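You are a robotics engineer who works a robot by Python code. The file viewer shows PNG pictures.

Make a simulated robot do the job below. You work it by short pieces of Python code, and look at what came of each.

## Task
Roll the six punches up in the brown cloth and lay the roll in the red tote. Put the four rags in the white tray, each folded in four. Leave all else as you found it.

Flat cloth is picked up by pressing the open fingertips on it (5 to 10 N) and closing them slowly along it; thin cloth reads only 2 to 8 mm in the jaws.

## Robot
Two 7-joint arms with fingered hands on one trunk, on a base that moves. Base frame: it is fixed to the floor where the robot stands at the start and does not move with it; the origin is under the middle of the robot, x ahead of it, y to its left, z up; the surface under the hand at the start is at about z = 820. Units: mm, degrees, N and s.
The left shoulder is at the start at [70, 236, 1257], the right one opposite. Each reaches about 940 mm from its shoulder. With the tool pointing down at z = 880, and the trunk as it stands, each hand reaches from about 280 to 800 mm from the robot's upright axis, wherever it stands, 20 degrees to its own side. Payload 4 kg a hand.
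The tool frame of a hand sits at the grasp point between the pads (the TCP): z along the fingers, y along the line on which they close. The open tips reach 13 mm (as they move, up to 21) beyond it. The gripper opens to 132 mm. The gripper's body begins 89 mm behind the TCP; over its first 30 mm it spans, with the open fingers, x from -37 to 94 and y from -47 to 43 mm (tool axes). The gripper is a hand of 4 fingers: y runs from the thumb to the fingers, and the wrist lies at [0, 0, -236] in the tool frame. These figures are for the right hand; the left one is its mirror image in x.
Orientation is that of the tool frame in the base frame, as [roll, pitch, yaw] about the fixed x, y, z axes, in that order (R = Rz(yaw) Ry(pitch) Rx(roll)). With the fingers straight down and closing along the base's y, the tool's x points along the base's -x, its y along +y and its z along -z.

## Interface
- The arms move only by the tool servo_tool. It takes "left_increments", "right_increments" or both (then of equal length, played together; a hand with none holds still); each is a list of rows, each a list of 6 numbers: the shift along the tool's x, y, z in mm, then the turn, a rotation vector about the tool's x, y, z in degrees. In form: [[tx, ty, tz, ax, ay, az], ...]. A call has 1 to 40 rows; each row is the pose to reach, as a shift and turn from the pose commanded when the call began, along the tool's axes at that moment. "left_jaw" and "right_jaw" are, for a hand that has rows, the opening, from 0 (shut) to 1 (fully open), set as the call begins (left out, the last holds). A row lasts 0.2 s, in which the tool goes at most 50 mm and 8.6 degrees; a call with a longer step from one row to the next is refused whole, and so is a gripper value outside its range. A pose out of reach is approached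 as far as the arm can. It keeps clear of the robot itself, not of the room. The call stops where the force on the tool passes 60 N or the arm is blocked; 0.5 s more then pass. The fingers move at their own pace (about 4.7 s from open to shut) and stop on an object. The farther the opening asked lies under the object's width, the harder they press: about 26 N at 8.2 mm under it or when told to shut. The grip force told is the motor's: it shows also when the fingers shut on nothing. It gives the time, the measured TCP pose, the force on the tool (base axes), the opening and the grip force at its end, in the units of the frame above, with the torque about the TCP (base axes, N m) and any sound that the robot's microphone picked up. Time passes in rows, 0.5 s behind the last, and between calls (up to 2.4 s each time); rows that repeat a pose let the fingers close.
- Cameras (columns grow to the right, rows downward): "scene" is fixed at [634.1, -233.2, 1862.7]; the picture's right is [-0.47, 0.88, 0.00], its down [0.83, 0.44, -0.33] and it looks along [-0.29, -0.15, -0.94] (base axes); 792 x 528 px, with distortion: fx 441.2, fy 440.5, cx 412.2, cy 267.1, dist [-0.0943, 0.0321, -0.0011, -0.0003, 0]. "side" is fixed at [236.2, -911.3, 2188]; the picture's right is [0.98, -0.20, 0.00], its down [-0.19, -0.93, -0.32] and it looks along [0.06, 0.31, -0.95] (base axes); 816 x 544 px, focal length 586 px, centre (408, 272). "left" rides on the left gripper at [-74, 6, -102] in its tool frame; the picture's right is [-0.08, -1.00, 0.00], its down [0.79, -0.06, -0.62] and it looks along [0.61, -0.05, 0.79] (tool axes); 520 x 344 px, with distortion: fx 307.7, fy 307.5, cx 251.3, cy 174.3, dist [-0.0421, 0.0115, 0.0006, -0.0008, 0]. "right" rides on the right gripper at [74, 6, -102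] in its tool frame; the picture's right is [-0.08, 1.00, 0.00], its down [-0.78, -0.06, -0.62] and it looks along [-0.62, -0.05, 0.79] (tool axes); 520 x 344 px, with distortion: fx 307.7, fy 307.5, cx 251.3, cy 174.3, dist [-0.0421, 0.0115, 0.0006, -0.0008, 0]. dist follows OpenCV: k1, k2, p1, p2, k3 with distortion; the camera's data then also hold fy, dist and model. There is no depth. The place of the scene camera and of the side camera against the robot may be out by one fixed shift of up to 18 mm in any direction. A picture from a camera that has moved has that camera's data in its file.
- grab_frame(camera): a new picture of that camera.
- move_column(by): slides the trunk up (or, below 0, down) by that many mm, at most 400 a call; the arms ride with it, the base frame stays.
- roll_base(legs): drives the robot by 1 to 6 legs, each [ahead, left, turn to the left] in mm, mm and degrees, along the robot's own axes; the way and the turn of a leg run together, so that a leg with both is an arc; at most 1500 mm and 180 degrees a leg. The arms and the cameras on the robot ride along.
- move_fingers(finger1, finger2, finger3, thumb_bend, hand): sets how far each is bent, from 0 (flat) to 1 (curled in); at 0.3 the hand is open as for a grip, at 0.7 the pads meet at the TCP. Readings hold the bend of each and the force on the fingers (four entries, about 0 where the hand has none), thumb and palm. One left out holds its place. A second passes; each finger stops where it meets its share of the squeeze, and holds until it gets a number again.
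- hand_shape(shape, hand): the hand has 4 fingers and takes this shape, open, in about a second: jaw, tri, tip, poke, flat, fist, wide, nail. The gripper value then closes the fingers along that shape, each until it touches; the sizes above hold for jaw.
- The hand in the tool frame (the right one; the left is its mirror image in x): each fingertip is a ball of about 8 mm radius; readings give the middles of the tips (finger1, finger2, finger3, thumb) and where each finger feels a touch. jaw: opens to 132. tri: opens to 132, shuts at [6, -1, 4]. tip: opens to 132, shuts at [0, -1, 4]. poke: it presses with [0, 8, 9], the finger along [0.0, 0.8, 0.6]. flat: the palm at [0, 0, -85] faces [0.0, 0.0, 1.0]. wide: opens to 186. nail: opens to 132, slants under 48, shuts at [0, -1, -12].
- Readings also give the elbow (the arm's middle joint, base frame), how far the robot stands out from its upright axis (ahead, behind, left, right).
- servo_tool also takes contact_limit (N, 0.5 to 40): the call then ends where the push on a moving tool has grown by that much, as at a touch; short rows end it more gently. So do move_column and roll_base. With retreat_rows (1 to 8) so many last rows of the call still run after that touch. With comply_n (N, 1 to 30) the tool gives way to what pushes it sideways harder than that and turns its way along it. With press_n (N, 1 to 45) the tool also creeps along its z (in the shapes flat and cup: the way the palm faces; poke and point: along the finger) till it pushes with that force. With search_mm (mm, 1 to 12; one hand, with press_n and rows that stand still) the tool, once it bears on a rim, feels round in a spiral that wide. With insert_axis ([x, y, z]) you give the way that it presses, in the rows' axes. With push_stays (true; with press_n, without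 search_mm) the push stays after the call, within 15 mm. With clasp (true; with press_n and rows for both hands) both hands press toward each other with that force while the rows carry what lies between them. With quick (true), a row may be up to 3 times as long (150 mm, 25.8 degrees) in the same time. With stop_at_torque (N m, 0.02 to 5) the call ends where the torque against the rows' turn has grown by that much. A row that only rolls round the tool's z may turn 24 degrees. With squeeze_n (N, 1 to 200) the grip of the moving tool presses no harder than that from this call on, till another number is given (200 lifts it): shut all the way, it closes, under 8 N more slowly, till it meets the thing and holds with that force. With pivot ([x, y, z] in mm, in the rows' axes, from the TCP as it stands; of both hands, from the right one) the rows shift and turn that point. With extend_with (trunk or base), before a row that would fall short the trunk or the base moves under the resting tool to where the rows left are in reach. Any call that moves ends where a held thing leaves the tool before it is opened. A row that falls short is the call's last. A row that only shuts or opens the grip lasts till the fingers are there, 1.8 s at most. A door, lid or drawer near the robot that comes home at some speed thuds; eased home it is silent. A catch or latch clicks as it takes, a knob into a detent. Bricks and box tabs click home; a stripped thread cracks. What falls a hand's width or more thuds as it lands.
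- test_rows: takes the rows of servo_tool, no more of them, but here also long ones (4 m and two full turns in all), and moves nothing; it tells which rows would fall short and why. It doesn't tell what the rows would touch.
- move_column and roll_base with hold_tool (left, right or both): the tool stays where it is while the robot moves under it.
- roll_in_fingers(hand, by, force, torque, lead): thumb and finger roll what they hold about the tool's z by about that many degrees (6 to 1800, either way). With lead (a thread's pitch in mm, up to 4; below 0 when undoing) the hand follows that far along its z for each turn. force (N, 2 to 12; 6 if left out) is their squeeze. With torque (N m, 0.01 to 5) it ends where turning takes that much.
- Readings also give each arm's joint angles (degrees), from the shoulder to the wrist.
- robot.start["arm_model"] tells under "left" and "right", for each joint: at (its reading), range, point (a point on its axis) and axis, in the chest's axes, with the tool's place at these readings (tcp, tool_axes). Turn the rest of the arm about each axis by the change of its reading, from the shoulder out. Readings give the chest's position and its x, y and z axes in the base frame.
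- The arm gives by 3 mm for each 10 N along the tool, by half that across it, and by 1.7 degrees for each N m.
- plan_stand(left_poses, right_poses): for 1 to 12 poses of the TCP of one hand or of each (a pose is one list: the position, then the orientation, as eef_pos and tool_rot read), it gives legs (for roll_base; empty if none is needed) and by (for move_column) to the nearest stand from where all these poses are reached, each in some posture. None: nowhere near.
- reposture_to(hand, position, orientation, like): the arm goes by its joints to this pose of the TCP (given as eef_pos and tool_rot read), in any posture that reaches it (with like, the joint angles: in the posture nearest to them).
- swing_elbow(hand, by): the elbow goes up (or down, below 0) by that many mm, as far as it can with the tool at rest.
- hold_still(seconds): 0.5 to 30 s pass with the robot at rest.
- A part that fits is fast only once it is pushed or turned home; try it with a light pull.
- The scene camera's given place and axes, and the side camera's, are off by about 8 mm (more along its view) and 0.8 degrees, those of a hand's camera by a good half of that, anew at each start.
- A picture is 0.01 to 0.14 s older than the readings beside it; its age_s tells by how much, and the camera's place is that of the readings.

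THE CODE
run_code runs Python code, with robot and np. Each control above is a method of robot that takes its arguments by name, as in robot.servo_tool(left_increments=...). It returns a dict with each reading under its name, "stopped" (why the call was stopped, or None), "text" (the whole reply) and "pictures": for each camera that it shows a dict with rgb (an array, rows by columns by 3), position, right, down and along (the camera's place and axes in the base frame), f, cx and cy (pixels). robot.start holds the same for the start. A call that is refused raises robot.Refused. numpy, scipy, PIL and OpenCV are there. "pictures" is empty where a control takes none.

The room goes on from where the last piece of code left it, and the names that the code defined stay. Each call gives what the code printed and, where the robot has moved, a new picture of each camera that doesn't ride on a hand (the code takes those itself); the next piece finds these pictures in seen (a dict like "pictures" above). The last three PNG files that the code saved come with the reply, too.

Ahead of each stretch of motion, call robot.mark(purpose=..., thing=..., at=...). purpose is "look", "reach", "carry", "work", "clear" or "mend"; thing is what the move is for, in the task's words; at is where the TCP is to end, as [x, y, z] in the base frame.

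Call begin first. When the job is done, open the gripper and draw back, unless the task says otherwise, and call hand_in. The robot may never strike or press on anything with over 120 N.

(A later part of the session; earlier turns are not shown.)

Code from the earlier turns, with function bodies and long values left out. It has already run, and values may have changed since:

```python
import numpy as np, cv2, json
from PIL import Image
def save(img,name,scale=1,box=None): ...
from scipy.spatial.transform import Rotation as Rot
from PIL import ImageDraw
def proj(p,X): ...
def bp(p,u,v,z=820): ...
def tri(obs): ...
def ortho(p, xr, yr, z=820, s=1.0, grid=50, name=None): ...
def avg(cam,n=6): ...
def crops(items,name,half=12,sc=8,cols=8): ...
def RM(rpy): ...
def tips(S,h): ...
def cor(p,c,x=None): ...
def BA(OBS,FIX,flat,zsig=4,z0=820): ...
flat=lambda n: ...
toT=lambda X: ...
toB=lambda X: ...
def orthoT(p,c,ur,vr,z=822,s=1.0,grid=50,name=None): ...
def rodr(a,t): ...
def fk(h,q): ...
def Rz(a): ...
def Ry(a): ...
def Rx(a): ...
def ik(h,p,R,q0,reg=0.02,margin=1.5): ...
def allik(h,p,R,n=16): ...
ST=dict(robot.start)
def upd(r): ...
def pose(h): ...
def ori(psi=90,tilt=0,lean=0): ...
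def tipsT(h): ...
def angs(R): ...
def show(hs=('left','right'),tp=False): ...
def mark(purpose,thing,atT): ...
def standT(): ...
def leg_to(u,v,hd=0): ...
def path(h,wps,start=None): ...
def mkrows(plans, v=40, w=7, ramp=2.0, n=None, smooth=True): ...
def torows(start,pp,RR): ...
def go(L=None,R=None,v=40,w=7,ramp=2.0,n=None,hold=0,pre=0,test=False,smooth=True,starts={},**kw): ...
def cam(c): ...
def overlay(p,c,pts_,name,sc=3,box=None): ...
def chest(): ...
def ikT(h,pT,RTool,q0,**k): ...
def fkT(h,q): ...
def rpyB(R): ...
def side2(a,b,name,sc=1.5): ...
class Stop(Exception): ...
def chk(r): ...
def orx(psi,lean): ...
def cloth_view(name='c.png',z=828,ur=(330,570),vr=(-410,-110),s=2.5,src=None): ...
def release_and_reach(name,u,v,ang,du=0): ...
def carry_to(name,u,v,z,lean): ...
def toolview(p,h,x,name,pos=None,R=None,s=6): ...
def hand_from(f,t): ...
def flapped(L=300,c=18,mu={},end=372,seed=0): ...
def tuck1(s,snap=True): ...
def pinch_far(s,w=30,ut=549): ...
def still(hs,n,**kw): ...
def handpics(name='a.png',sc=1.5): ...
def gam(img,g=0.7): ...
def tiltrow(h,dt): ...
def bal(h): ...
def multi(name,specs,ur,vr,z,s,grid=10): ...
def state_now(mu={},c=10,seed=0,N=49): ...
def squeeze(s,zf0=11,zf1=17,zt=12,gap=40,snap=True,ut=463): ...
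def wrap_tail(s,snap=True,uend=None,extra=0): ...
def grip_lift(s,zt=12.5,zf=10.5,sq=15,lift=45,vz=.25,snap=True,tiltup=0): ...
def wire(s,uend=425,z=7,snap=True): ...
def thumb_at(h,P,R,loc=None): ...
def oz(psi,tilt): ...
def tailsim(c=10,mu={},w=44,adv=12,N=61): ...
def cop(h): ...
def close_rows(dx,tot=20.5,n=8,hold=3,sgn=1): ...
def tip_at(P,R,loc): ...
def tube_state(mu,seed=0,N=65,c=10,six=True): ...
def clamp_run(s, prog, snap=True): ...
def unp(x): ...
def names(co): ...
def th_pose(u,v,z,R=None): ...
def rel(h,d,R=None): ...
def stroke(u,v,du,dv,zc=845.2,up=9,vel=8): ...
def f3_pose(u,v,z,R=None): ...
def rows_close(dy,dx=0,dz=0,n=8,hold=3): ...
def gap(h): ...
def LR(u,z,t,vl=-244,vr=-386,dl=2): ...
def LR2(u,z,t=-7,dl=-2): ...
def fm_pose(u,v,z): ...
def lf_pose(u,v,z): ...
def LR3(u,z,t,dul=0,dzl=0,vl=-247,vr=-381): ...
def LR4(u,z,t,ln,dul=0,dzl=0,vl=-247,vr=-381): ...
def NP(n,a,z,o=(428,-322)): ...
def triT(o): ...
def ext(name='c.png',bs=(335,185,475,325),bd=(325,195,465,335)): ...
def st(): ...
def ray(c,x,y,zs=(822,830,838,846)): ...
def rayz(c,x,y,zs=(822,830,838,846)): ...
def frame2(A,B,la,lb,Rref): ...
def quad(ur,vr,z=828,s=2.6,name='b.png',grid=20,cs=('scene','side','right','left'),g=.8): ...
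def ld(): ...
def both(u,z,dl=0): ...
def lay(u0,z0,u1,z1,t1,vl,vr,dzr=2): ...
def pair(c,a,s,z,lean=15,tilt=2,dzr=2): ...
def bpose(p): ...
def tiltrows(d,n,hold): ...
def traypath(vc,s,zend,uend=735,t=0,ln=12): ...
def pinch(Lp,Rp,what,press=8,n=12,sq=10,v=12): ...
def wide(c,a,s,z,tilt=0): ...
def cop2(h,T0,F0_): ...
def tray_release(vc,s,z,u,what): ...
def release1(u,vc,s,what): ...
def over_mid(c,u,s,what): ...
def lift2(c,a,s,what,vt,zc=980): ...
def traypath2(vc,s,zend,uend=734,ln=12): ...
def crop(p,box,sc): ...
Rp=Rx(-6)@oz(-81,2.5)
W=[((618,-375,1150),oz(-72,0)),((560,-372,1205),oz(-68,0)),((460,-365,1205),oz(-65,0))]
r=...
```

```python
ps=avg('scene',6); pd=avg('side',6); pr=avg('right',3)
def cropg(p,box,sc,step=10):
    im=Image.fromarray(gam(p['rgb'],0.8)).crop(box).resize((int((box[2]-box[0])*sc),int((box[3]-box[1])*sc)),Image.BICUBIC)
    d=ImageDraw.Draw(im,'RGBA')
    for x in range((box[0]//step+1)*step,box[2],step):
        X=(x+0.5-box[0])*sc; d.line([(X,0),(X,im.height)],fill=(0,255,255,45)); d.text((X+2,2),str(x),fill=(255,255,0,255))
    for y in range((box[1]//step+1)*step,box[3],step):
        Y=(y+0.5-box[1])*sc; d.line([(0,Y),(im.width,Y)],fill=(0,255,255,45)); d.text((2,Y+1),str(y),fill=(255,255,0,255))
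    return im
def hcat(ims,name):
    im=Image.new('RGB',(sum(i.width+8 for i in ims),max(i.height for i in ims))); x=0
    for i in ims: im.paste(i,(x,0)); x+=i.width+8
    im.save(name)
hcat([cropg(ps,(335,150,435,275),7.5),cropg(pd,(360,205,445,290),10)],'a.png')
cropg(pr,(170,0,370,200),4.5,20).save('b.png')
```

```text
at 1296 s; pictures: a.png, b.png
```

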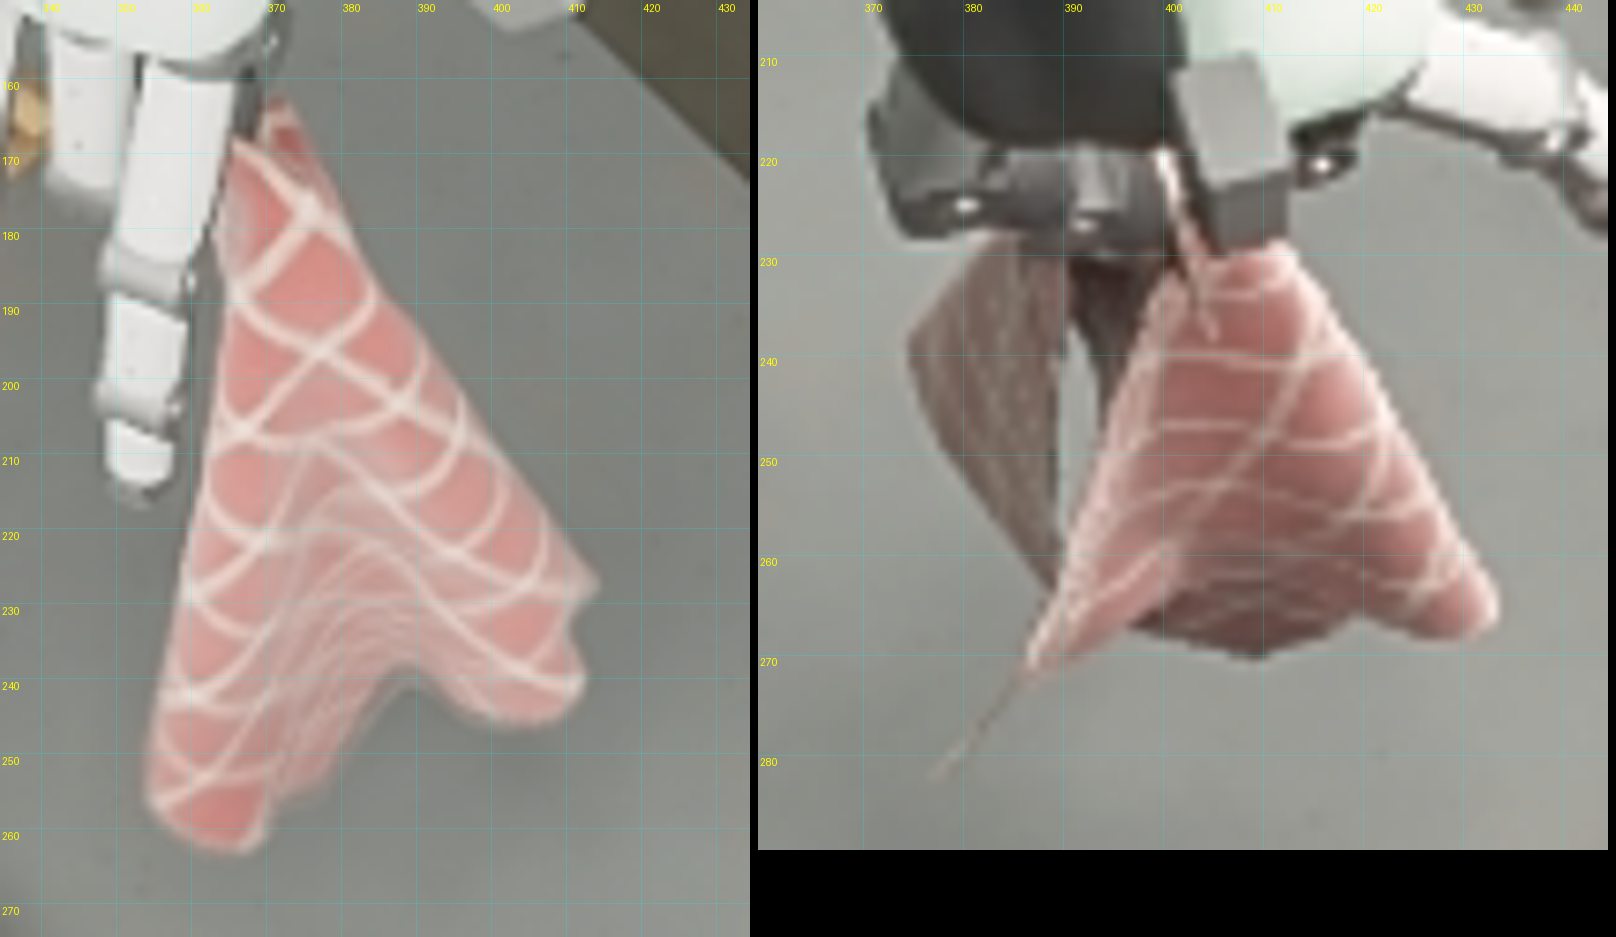

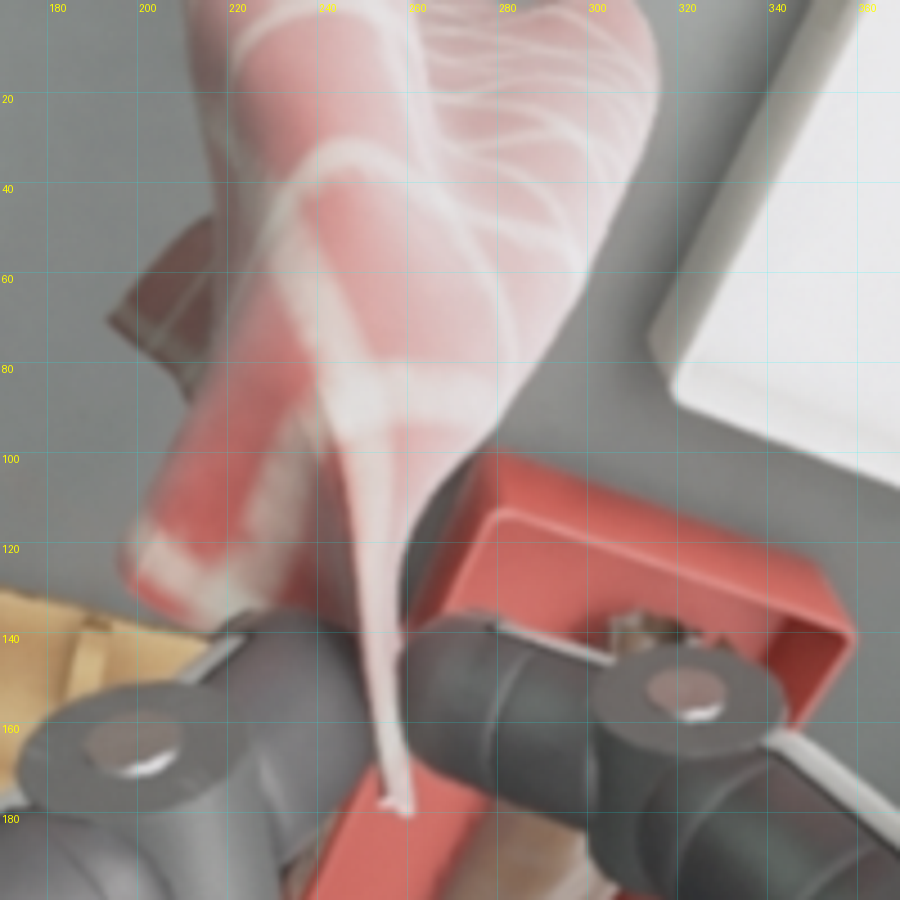

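```python
S=cor(ps,'scene'); D=cor(pd,'side'); Rr=cor(pr,'right')
print('wing A',triT([(D,377,282),(Rr,194,70)]))
print('left ?',triT([(S,414,227.5),(D,374,239)]), triT([(S,411,241),(D,374,239)]),triT([(S,411,241),(D,385,228)]),triT([(S,414,227.5),(D,385,228)]))
print('far fold',triT([(S,362,260),(D,433,266)]))
print('bottom',triT([(S,372,256),(D,409,270)]),triT([(S,377,254),(D,409,270)]))
st(); show(('right',),tp=True)
pl=avg('left',3); cropg(pl,(60,250,220,344),6,20).save('b.png')
```

```text
wing A (array([ 416.4, -415.2, 1008. ]), array([0.8, 0.8]))
left ? (array([ 389.2, -303.6,  960.8]), array([1.2, 1.2])) (array([ 395. , -293.2,  926. ]), array([11.5, 11.5])) (array([ 414.3, -279.9,  972.2]), array([5.3, 5.3])) (array([ 408.5, -290.1, 1004.9]), array([4.2, 4.2]))
far fold (array([ 521.5, -333.6,  925.3]), array([4.2, 4.2]))
bottom (array([ 479. , -339. ,  881.8]), array([7.7, 7.7])) (array([ 472.9, -336.9,  879.6]), array([1.5, 1.5]))
R [ 460. -366. 1205.] [-0.5  0.5  1.5] 16.8 | L [0.1 0.1 0.5] 33.0 0.0 [[489.0, 982.0], [573.0, 968.0], [487.0, 987.0], [606.0, 970.0]]
right T [ 459.7 -366.  1204.9] psi,tilt,lean [-65.    0.   -0.1] F [-0.5  0.5  1.5] w 2.4 g 11.8 ff [0.1, 0.1, 0.1, 0.0, 0.1, 0.0] q [ 158.   25. -126.  106.  -76.   57.  132.]
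   tips [[22.9, 78.5, 3.8], [-0.1, 8.8, 3.6], [-23.4, 77.8, 3.3], [-0.3, -8.0, 3.9]] bend [0.26, 0.7, 0.27, 0.7] T [[521.1, -312.1, 1200.9], [467.7, -362.4, 1201.3], [540.1, -354.4, 1201.5], [452.5, -369.7, 1201.0]]
t 1290.6 stopped None []
at 1296 s; pictures: b.png
```

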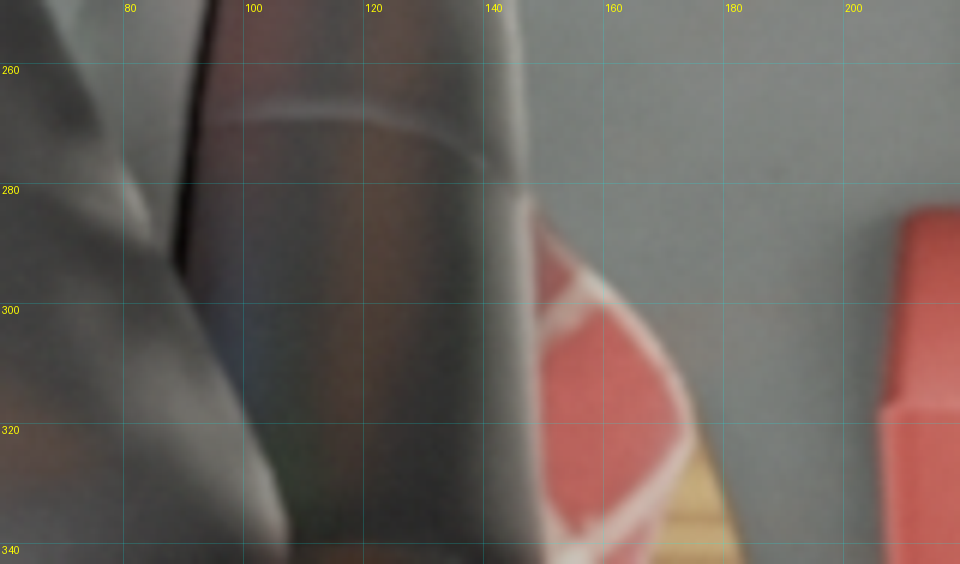

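```python
def camAt(h,P,R_):
    p=dict(cam(h)); p0,R0_=pose(h)
    A=R_@R0_.T
    q=dict(p); q['position']=toB(np.array(P,float)+A@(toT(p['position'])-p0))
    for k in ('right','down','along'): q[k]=toB(A@toT(p[k]))
    return q
def leanR(psi,hd,ang,tilt=0):
    ax=np.array([-np.sin(np.radians(hd)),np.cos(np.radians(hd)),0])
    return Rot.from_rotvec(np.radians(ang)*ax).as_matrix()@oz(psi,tilt)
C=np.array([389.2,-303.6,960.8])
pts=np.array([C,C+0.3*(np.array([460,-366,1201])-C),[430,-280,945],[473,-337,880]])
for P,R_ in [((365,-225,1010),leanR(60,130,35)),((370,-235,1000),leanR(75,120,40)),((380,-225,1005),leanR(90,110,45)),((360,-240,1010),leanR(45,135,35))]:
    q=camAt('left',P,R_); print(P,R_[:,2].round(2),toT(q['position']).round(0),proj(q,toB(pts)).round(0).tolist())
    go(L=[((470,-130,1000),leanR(80,120,15)),(P,R_)],test=True)
print(toT(ST['right_elbow']),toT(ST['left_elbow']))
```

```text
(365, -225, 1010) [ 0.37 -0.44 -0.82] [ 363. -117. 1077.] [[275.0, 142.0], [369.0, 207.0], [302.0, 73.0], [306.0, 51.0]]
10 rows: left hand would fall short: row 8, 9, 10 (row 8: joint 4, 5 at its end (1 is at the shoulder); short by 18.0 mm and 4.0 degrees; the last pose is in reach with the trunk moved by -150.0 mm; with extend_with the robot looks for a place from which the rows are in reach)
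left fingertips at the last pose, as now bent (base frame): [[225.0, -256.0, 959.0], [259.0, -328.0, 997.0], [187.0, -281.0, 969.0], [278.0, -348.0, 1016.0]]
(370, -235, 1000) [ 0.32 -0.56 -0.77] [ 357. -116. 1043.] [[257.0, 136.0], [333.0, 224.0], [304.0, 73.0], [305.0, 39.0]]
9 rows: left hand would fall short: row 7, 8, 9 (row 7: joint 4 at its end (1 is at the shoulder); short by 9.0 mm and 2.0 degrees; the last pose is in reach with the trunk moved by 100.0 mm; with extend_with the robot looks for a place from which the rows are in reach)
left fingertips at the last pose, as now bent (base frame): [[202.0, -284.0, 951.0], [257.0, -343.0, 989.0], [173.0, -312.0, 973.0], [283.0, -356.0, 1004.0]]
(380, -225, 1005) [ 0.24 -0.66 -0.71] [ 357. -102. 1028.] [[234.0, 120.0], [278.0, 219.0], [295.0, 77.0], [306.0, 35.0]]
10 rows: left hand would fall short: row 8, 9, 10 (row 8: joint 4 at its end (1 is at the shoulder); short by 7.0 mm and 2.0 degrees; the last pose is in reach with the trunk moved by 100.0 mm; with extend_with the robot looks for a place from which the rows are in reach)
left fingertips at the last pose, as now bent (base frame): [[195.0, -294.0, 972.0], [266.0, -340.0, 997.0], [178.0, -323.0, 1004.0], [297.0, -347.0, 1006.0]]
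(360, -240, 1010) [ 0.41 -0.41 -0.82] [ 367. -143. 1091.] [[286.0, 125.0], [405.0, 167.0], [295.0, 46.0], [304.0, 30.0]]
12 rows: left hand would fall short: row 9, 10, 11, 12 (row 9: joint 4 at its end (1 is at the shoulder); short by 21.0 mm and 6.0 degrees; the last pose is in reach with the trunk moved by -150.0 mm; with extend_with the robot looks for a place from which the rows are in reach)
left fingertips at the last pose, as now bent (base frame): [[241.0, -258.0, 961.0], [253.0, -338.0, 997.0], [198.0, -275.0, 961.0], [264.0, -362.0, 1016.0]]
[ 221.55989816 -561.97265194 1497.        ] [ 388.00442306  127.0424641  1343.        ]
at 1296 s; pictures: scene, side
```

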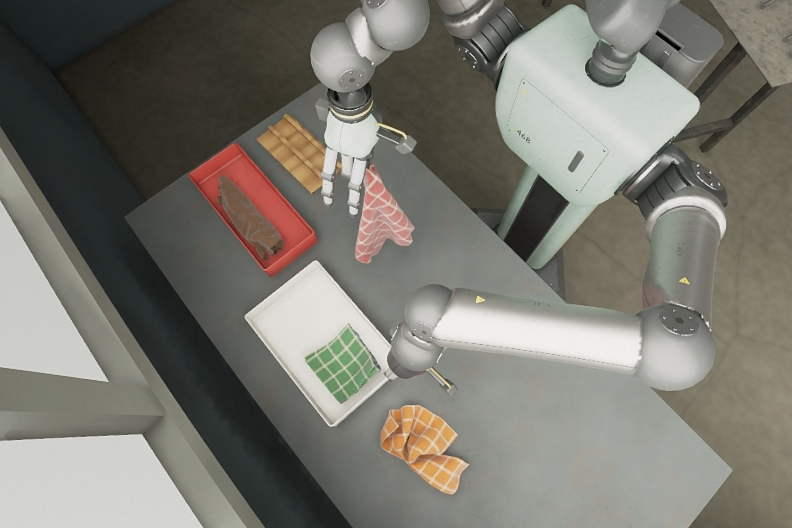

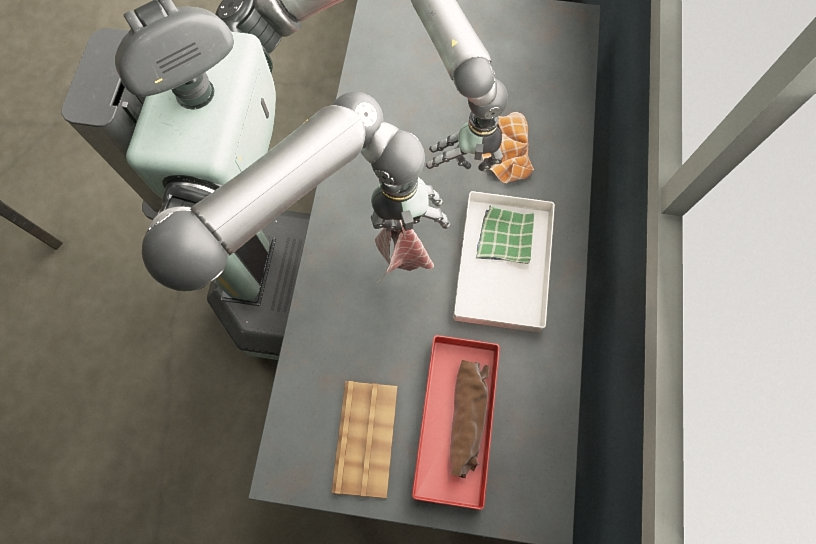

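```python
Lw=[((540,-125,995),leanR(78,120,10)),((465,-185,1020),leanR(55,125,25))]
Rw=[((495,-363,1205),oz(-77,0)),((530,-360,1205),oz(-90,0))]
r=go(L=Lw,R=Rw,n=14,test=True)
q=camAt('left',*Lw[-1]); print(proj(q,toB(np.array([[492,-274,961],[540,-270,945],[555,-340,880]]))).round(0))
if 'every row' in r['text']:
    mark('mend','red rag',[495,-280,965])
    r=go(L=Lw,R=Rw,n=14,hold=1,left_jaw=0.3,right_jaw=0,squeeze_n=12); print(r['stopped']); st()
    handpics('a.png',1.5)
```

```text
14 rows: every row is in reach
left fingertips at the last pose, as now bent (base frame): [[338.0, -242.0, 986.0], [367.0, -322.0, 1009.0], [298.0, -264.0, 994.0], [385.0, -345.0, 1023.0]]
right fingertips at the last pose, as now bent (base frame): [[458.0, -522.0, 1201.0], [385.0, -521.0, 1201.0], [443.0, -566.0, 1202.0], [369.0, -515.0, 1201.0]]
[[302. 144.]
 [343.  90.]
 [333.  92.]]
None
R [ 530. -360. 1205.] [-0.8  0.4  1.6] 16.8 | L [0.1 0.3 0.6] 55.7 0.0 [[399.0, 986.0], [446.0, 1005.0], [370.0, 994.0], [488.0, 1028.0]]
at 1299 s; pictures: scene, side, a.png
```

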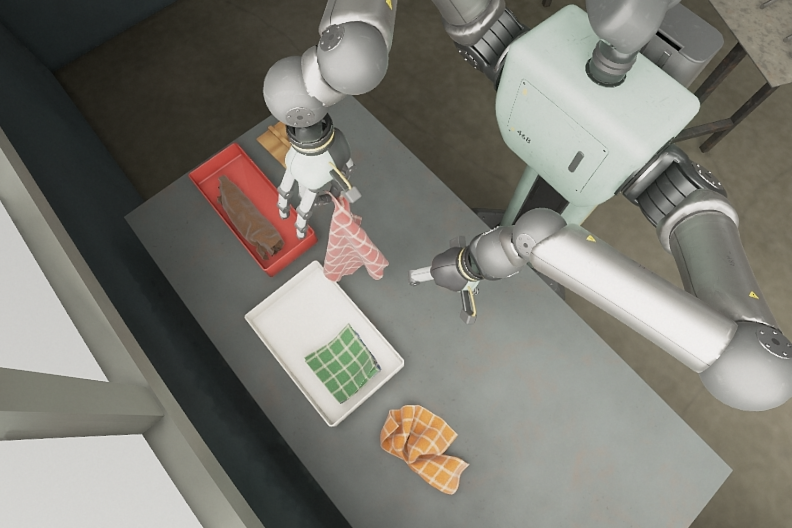

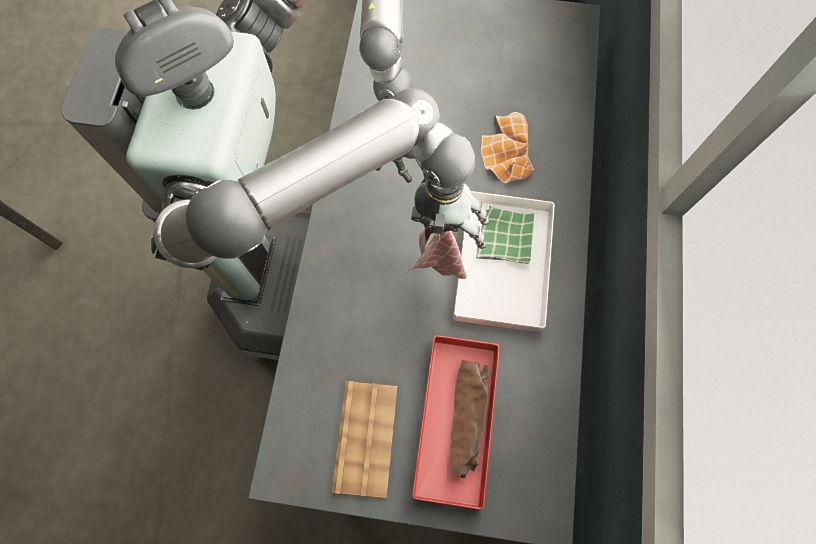

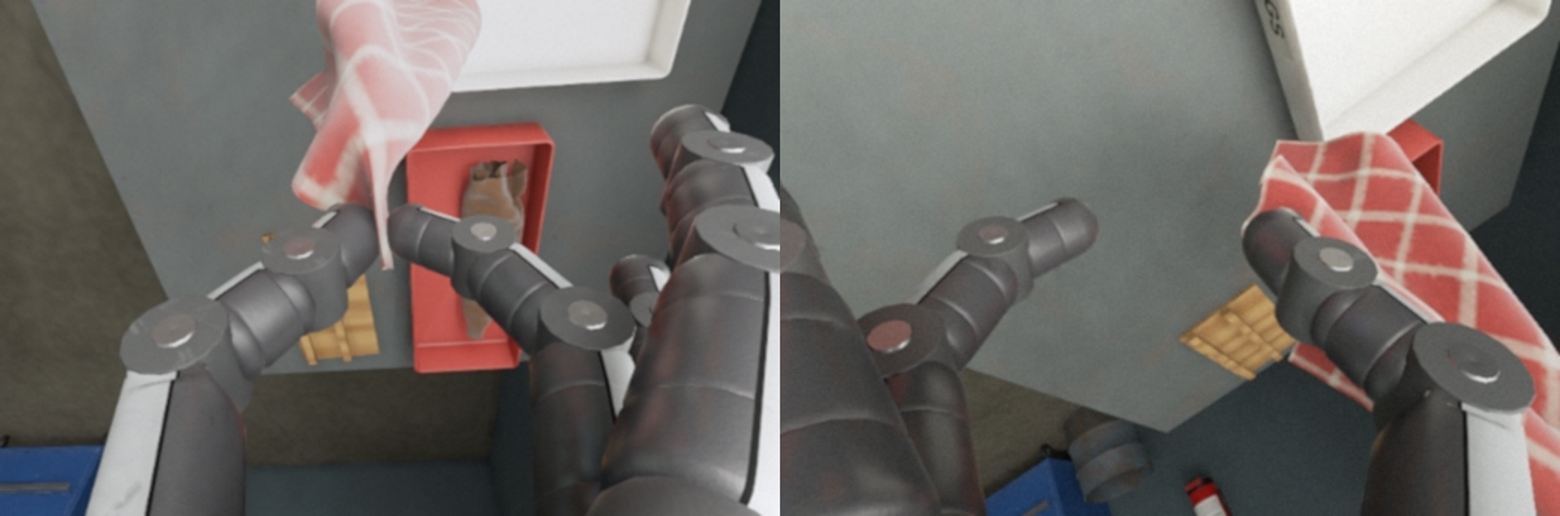

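```python
ps=avg('scene',4); pd=avg('side',4); pl=avg('left',3)
hcat([cropg(ps,(310,185,400,295),7),cropg(pd,(400,205,480,290),9)],'a.png')
cropg(pl,(280,70,520,320),4,20).save('b.png')
```

```text
at 1299 s; pictures: a.png, b.png
```

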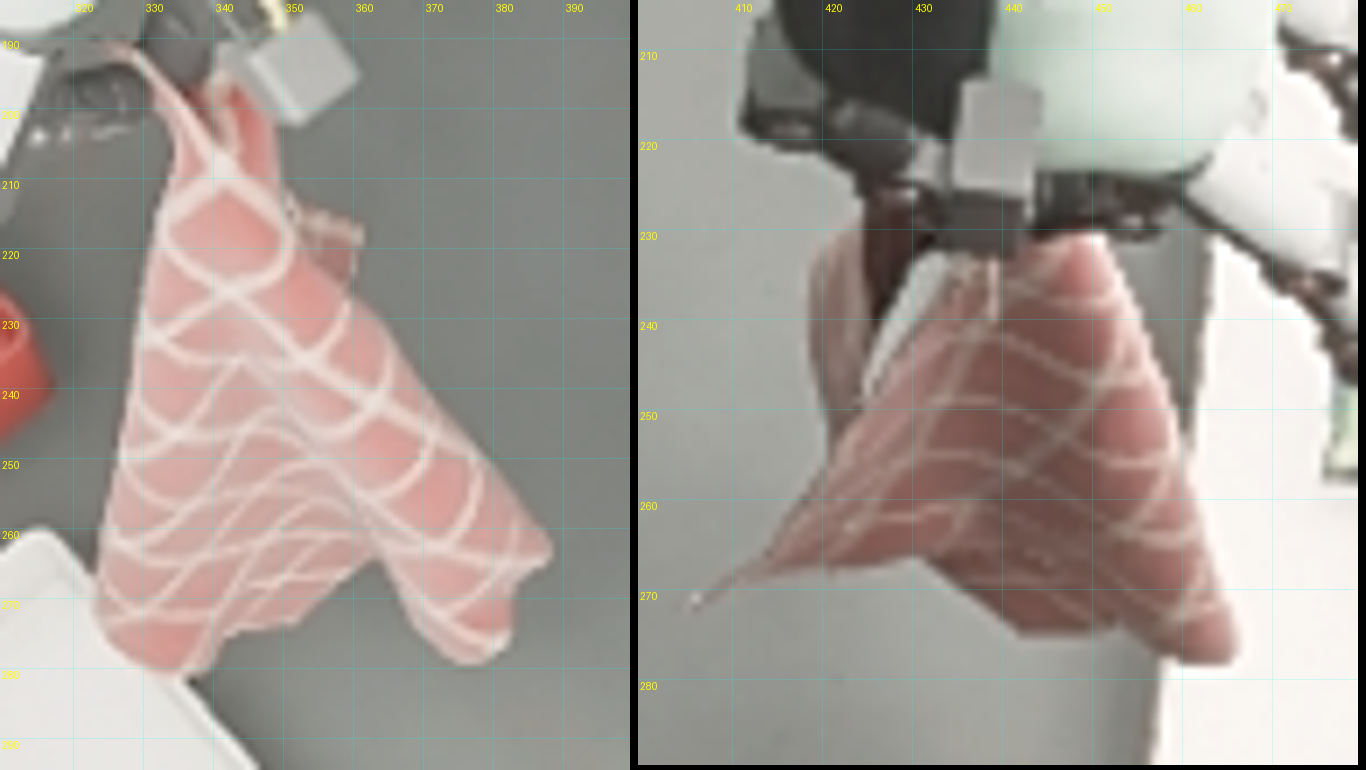

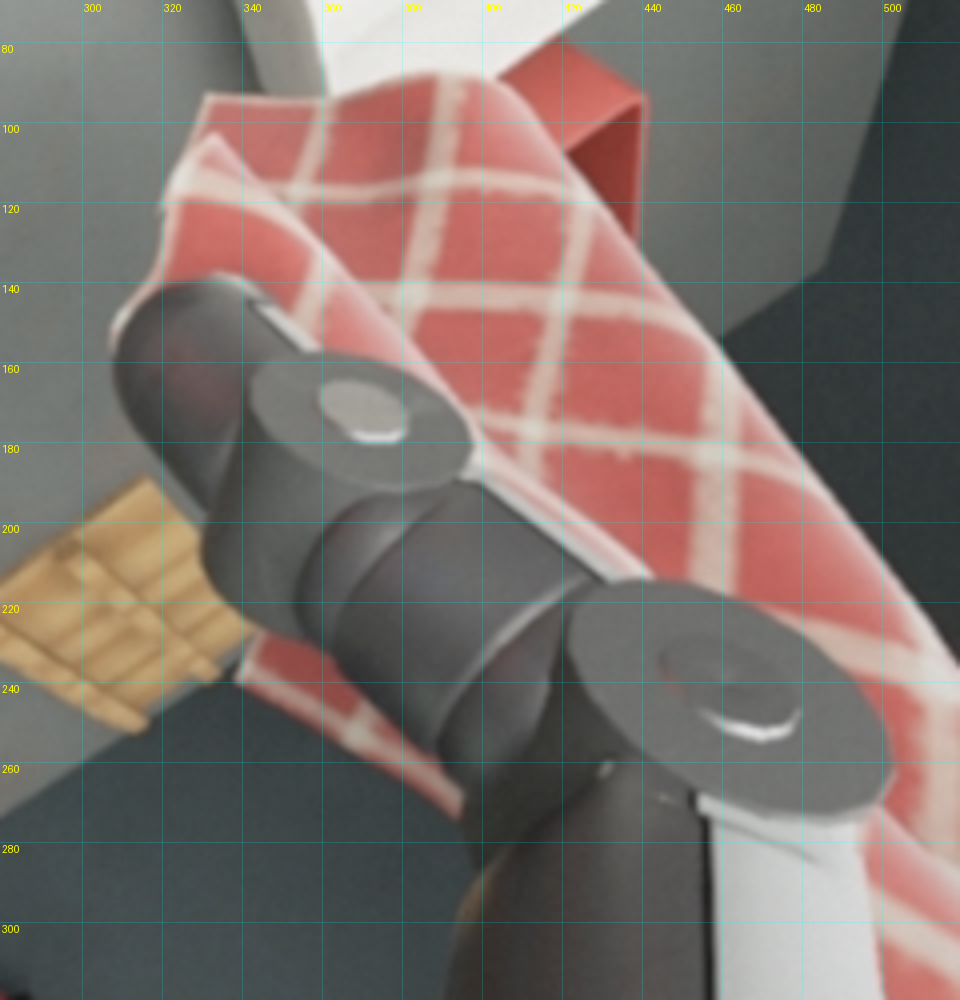

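```python
S=cor(ps,'scene'); D=cor(pd,'side'); Ll=cor(pl,'left')
print('wing A',triT([(D,406,271),(S,361,218),(Ll,338,239)]))
N=22
pl_={'left':path('left',[((500,-195,1040),leanR(75,105,30)),((528,-215,1052),leanR(90,90,35))])}
pp,RR=mkrows(pl_,n=N,ramp=4)['left']
Lrows=torows((pl_['left'][0][0],pl_['left'][1][0]),pp,RR)
t_=np.arange(1,N+1)/N; sm=t_-np.sin(2*np.pi*t_)/(2*np.pi)*0.6
Rrows=[[0,0,0,0,0,float(-247*x)] for x in sm]
print(np.diff(sm).max()*247)
r=robot.test_rows(left_increments=Lrows,right_increments=Rrows); print(r['text'][:500])
if 'every row' in r['text']:
    mark('mend','red rag',[530,-300,1012])
    r=upd(robot.servo_tool(left_increments=Lrows+Lrows[-1:],right_increments=Rrows+Rrows[-1:],left_jaw=0.3,right_jaw=0,squeeze_n=12)); print(r['stopped']); st(); show()
    handpics('a.png',1.5)
```

```text
wing A (array([ 470.3, -380.2,  997.1]), array([1.4, 1.6, 1.6]))
17.87243165266531
every row is in reach
left fingertips at the last pose, as now bent (base frame): [[338.0, -324.0, 1047.0], [397.0, -375.0, 1047.0], [324.0, -358.0, 1075.0], [450.0, -394.0, 1048.0]]
right fingertips at the last pose, as now bent (base frame): [[341.0, -591.0, 1201.0], [371.0, -525.0, 1201.0], [307.0, -560.0, 1202.0], [382.0, -512.0, 1201.0]]
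None
R [ 530. -360. 1205.] [-0.5  0.5  1.8] 15.2 | L [0.1 0.1 0.5] 55.7 0.0 [[428.0, 1046.0], [501.0, 1047.0], [426.0, 1075.0], [557.0, 1048.0]]
left T [ 528.1 -215.4 1051.6] psi,tilt,lean [ 89.8   0.3 -34.9] F [0.1 0.1 0.5] w 39.1 g 0.0 ff [0.0, 0.1, 0.0, 0.0, 0.0, 0.0] q [ 113.   36. -101.  107.  -50.   26.   -6.]
right T [ 530.1 -359.6 1204.8] psi,tilt,lean [157.1   0.1  -0.1] F [-0.5  0.5  1.8] w 2.0 g 11.9 ff [0.0, 0.0, 0.1, 0.0, 0.1, 0.1] q [ 154.   15. -136.   90.  -71.   60.  -97.]
t 1304.3 stopped None []
at 1305 s; pictures: scene, side, a.png
```

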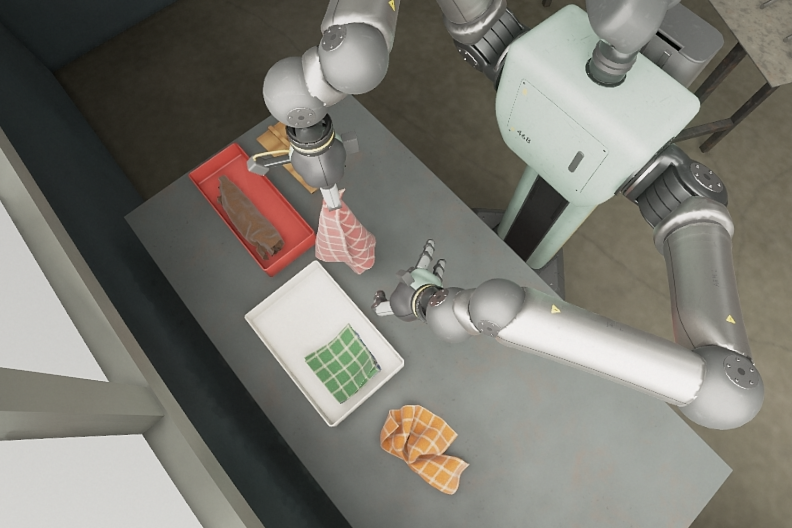

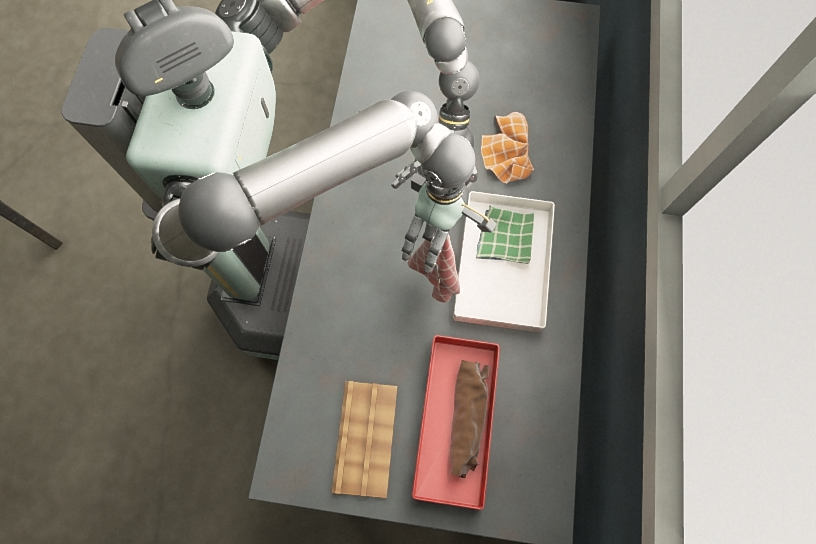

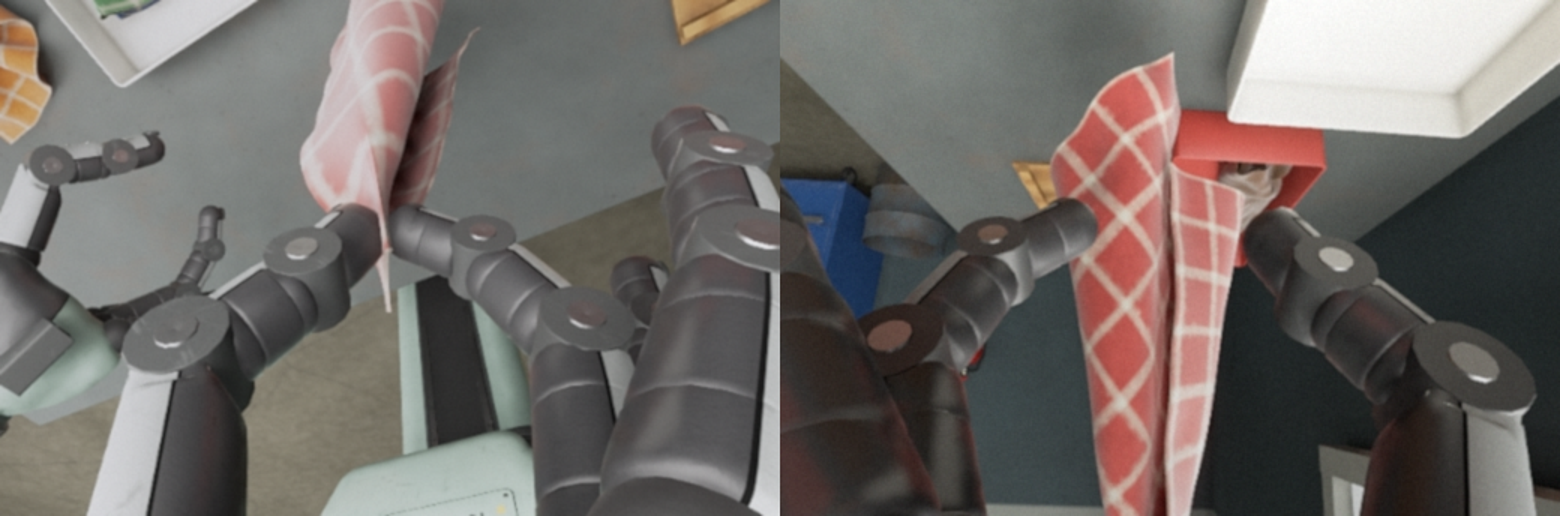

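```python
ps=avg('scene',3); pd=avg('side',3); pl=avg('left',2); pr=avg('right',2)
hcat([cropg(ps,(300,185,390,290),7),cropg(pd,(395,215,475,315),7.5)],'a.png')
hcat([cropg(pl,(160,20,330,344),2.8,20),cropg(pr,(170,0,340,220),4,20)],'b.png'); st()
```

```text
R [ 530. -360. 1205.] [-0.5  0.5  1.8] 15.2 | L [0.1 0.1 0.5] 55.7 0.0 [[428.0, 1046.0], [501.0, 1047.0], [426.0, 1075.0], [557.0, 1048.0]]
at 1308 s; pictures: a.png, b.png
```

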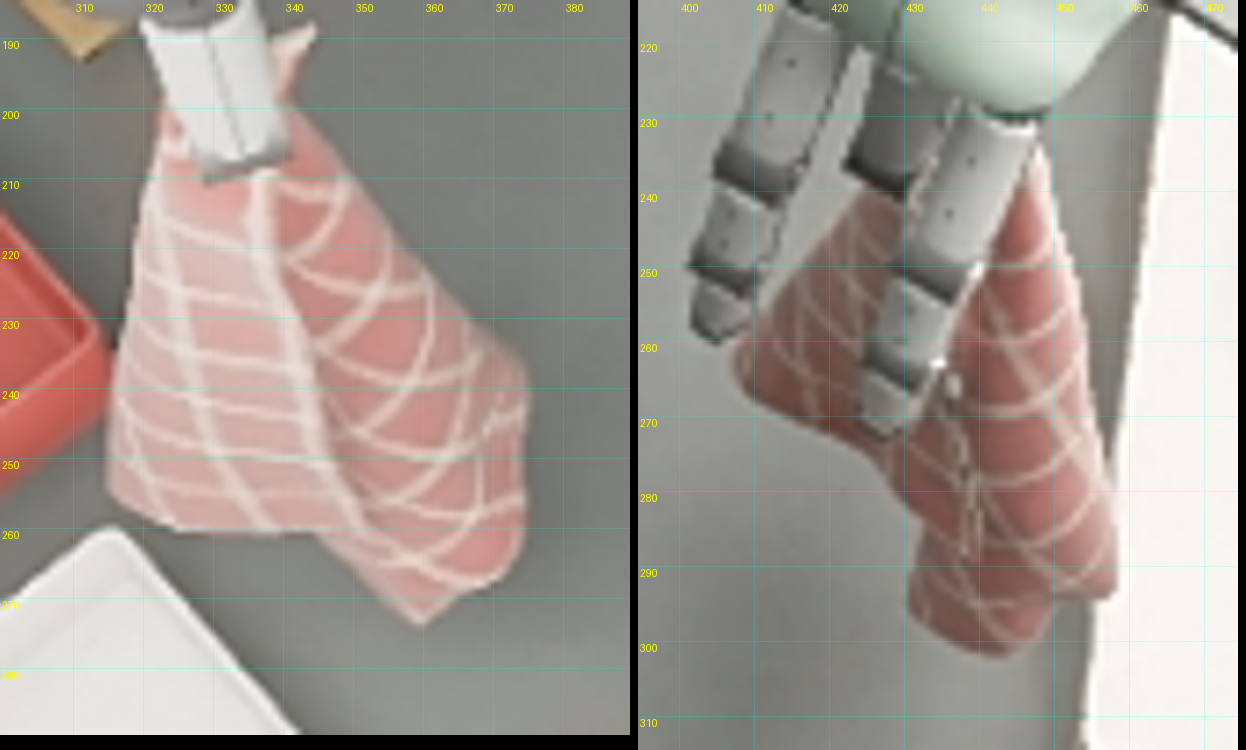

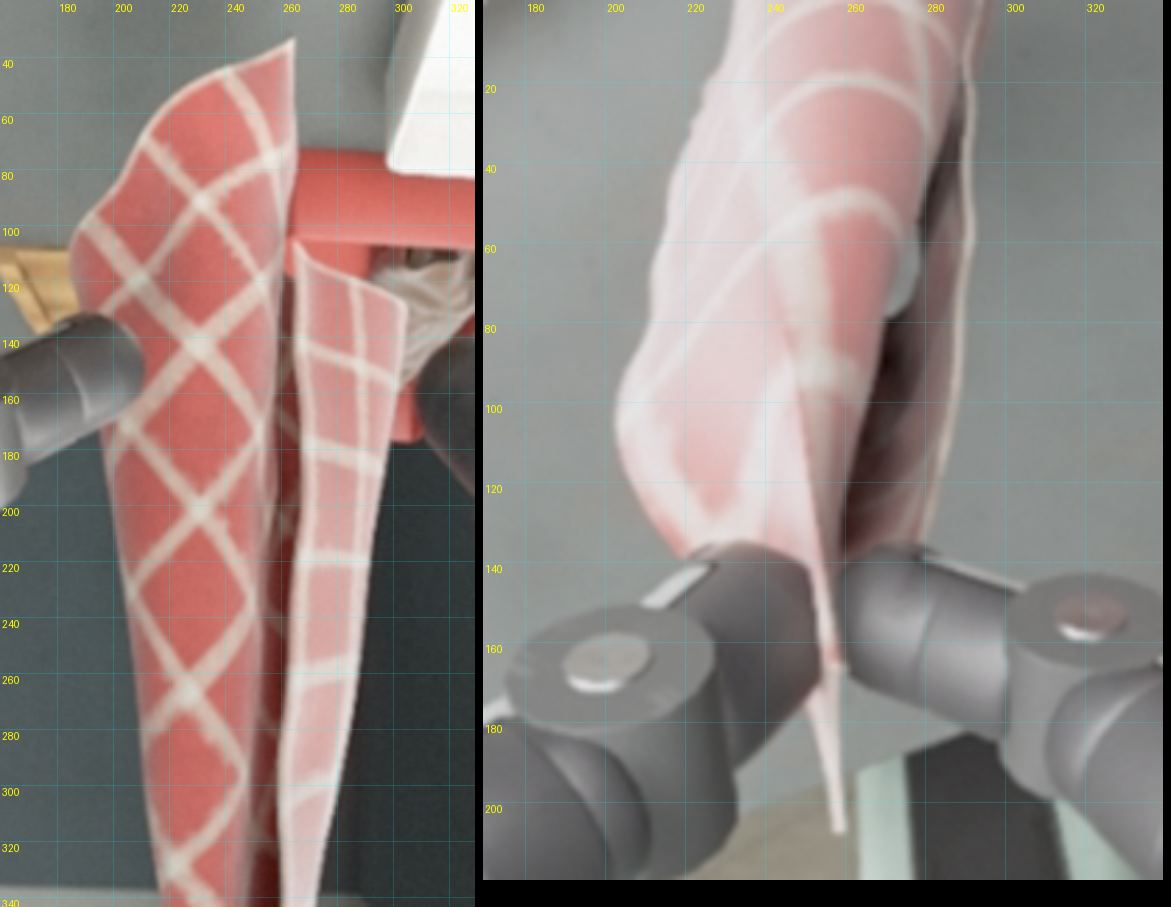

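```python
S=cor(ps,'scene'); D=cor(pd,'side'); Ll=cor(pl,'left')
for nm,a,b in [('corner',(265,105),(350.5,260)),('bot1',(286,119),(335,260.5)),('bot2',(304,127),(321,258)),('edge1',(267,143),(348,255)),('edge1b',(267,143),(346,250)),('edge2',(268,179),(346,250)),('edge2b',(268,179),(344,244)),('edge3',(267,219),(344,244)),('bottom corner',(264,34),(360,274)),('body x1',(231,92),(367,258)),('body x2',(230,142),(364,248)),('body x3',(231,202),(361,238))]:
    print(nm,triT([(Ll,*a),(S,*b)]))
print(toT(Ll['position']).round(0))
```

```text
corner (array([ 540. , -338.4,  956.1]), array([0.7, 0.7]))
bot1 (array([ 563.8, -360. ,  956.4]), array([2.6, 2.6]))
bot2 (array([ 584.4, -385.7,  951.4]), array([0.4, 0.4]))
edge1 (array([ 542.4, -336.8,  992.6]), array([0.5, 0.5]))
edge1b (array([ 540.7, -349.2,  988.1]), array([2.4, 2.4]))
edge2 (array([ 543.6, -335.6, 1024.1]), array([0.1, 0.1]))
edge2b (array([ 541.5, -348.6, 1021.2]), array([3.3, 3.3]))
edge3 (array([ 543.6, -335. , 1056.2]), array([0., 0.]))
bottom corner (array([ 536.1, -320.6,  895.6]), array([1.2, 1.2]))
body x1 (array([ 510.9, -317.9,  958.2]), array([0.9, 0.9]))
body x2 (array([ 510.7, -324.3,  999.3]), array([1., 1.]))
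body x3 (array([ 512.6, -326.5, 1046.9]), array([3., 3.]))
[ 521. -101. 1093.]
at 1308 s; pictures: none, as the robot has not moved
```

```python
ps=avg('scene',3); pd=avg('side',6); pr=avg('right',3)
hcat([cropg(pd,(400,225,470,310),11),cropg(pr,(190,0,350,160),5.5,20)],'a.png')
S=cor(ps,'scene'); D=cor(pd,'side'); Rr=cor(pr,'right')
def atz(p,x,y,z):
    d=ray(p,x,y); t=(z-p['position'][2])/d[2]; return toT(p['position']+t*d).round(0)
for nm,x,y in [('F1',457,293),('F4',442,302),('F3',408,263),('W2?',439,290),('edge top',436,263)]:
    print(nm,[atz(D,x,y,z).tolist() for z in (930,960,1000)])
print([atz(Rr,317,20,z).tolist() for z in (930,960,1000)],[atz(Rr,306,35,z).tolist() for z in (930,960,1000)])
```

```text
F1 [[586.0, -391.0, 930.0], [585.0, -400.0, 960.0], [583.0, -412.0, 1000.0]]
F4 [[556.0, -416.0, 930.0], [556.0, -425.0, 960.0], [555.0, -436.0, 1000.0]]
F3 [[469.0, -337.0, 930.0], [471.0, -348.0, 960.0], [473.0, -362.0, 1000.0]]
W2? [[546.0, -390.0, 930.0], [546.0, -399.0, 960.0], [545.0, -411.0, 1000.0]]
edge top [[531.0, -328.0, 930.0], [531.0, -339.0, 960.0], [532.0, -353.0, 1000.0]]
[[496.0, -426.0, 930.0], [504.0, -423.0, 960.0], [515.0, -419.0, 1000.0]] [[486.0, -409.0, 930.0], [495.0, -407.0, 960.0], [507.0, -406.0, 1000.0]]
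at 1308 s; pictures: a.png
```

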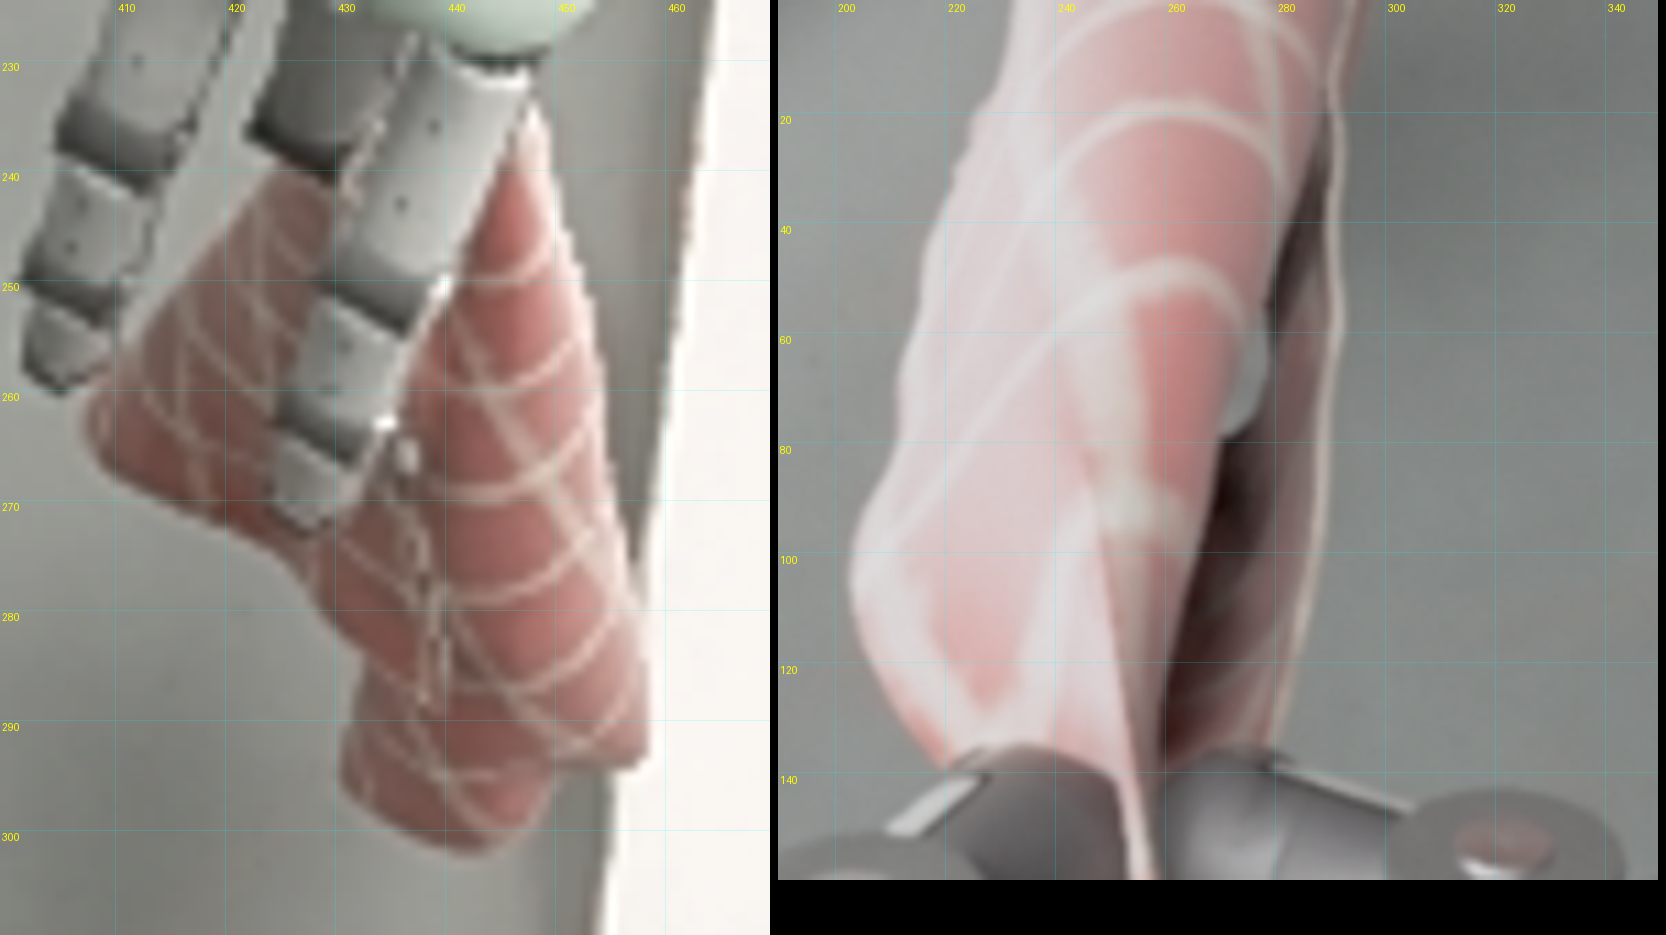

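```python
print(ST['left_fingertips'])
floc=np.array(ST['left_fingertips'][1])
RL=leanR(74,74,50)
E=np.array([541.2,-337.6,974.]); tv=np.array([.731,-.682,0]); nv=np.array([.682,.731,0])
P0=E-26*tv+6*nv
print(P0)
W=[(tip_at(P0+[0,45,25],leanR(80,80,44),floc),leanR(80,80,44)),(tip_at(P0,RL,floc),RL)]
r=go(L=W,v=18,test=True)
if 'every row' in r['text']:
    mark('mend','red rag',[556,-345,974])
    r=go(L=W,v=18,hold=1); print(r['stopped']); show(('left',),tp=True)
    ps=avg('scene',3); pl2=avg('left',2)
    hcat([cropg(ps,(300,205,420,320),7),cropg(pl2,(120,0,400,344),2.4,20)],'a.png')
```

```text
[[-23.3, 100.3, -9.6], [-0.1, 26.9, 5.1], [23.1, 102.0, -12.2], [-0.3, -28.8, 4.2]]
[ 526.286 -315.482  974.   ]
10 rows: every row is in reach
left fingertips at the last pose, as now bent (base frame): [[344.0, -411.0, 966.0], [389.0, -475.0, 974.0], [326.0, -433.0, 1002.0], [435.0, -507.0, 975.0]]
None
left T [ 553.1 -319.4  977. ] psi,tilt,lean [ 79.6  11.9 -48.6] F [0.2 0.3 0.7] w 39.1 g 0.1 ff [0.1, 0.0, 0.0, 0.0, 0.1, 0.0] q [  97.   22. -104.   87.  -34.   35.  -24.]
   tips [[-23.3, 100.3, -9.6], [-0.1, 26.9, 5.1], [23.1, 102.0, -12.2], [-0.3, -28.8, 4.2]] bend [0.02, 0.58, 0.02, 0.58] T [[462.6, -270.7, 965.3], [526.2, -315.8, 973.6], [453.4, -297.2, 1002.4], [580.0, -330.1, 974.1]]
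t 1310.2 stopped None []
at 1311 s; pictures: scene, side, a.png
```

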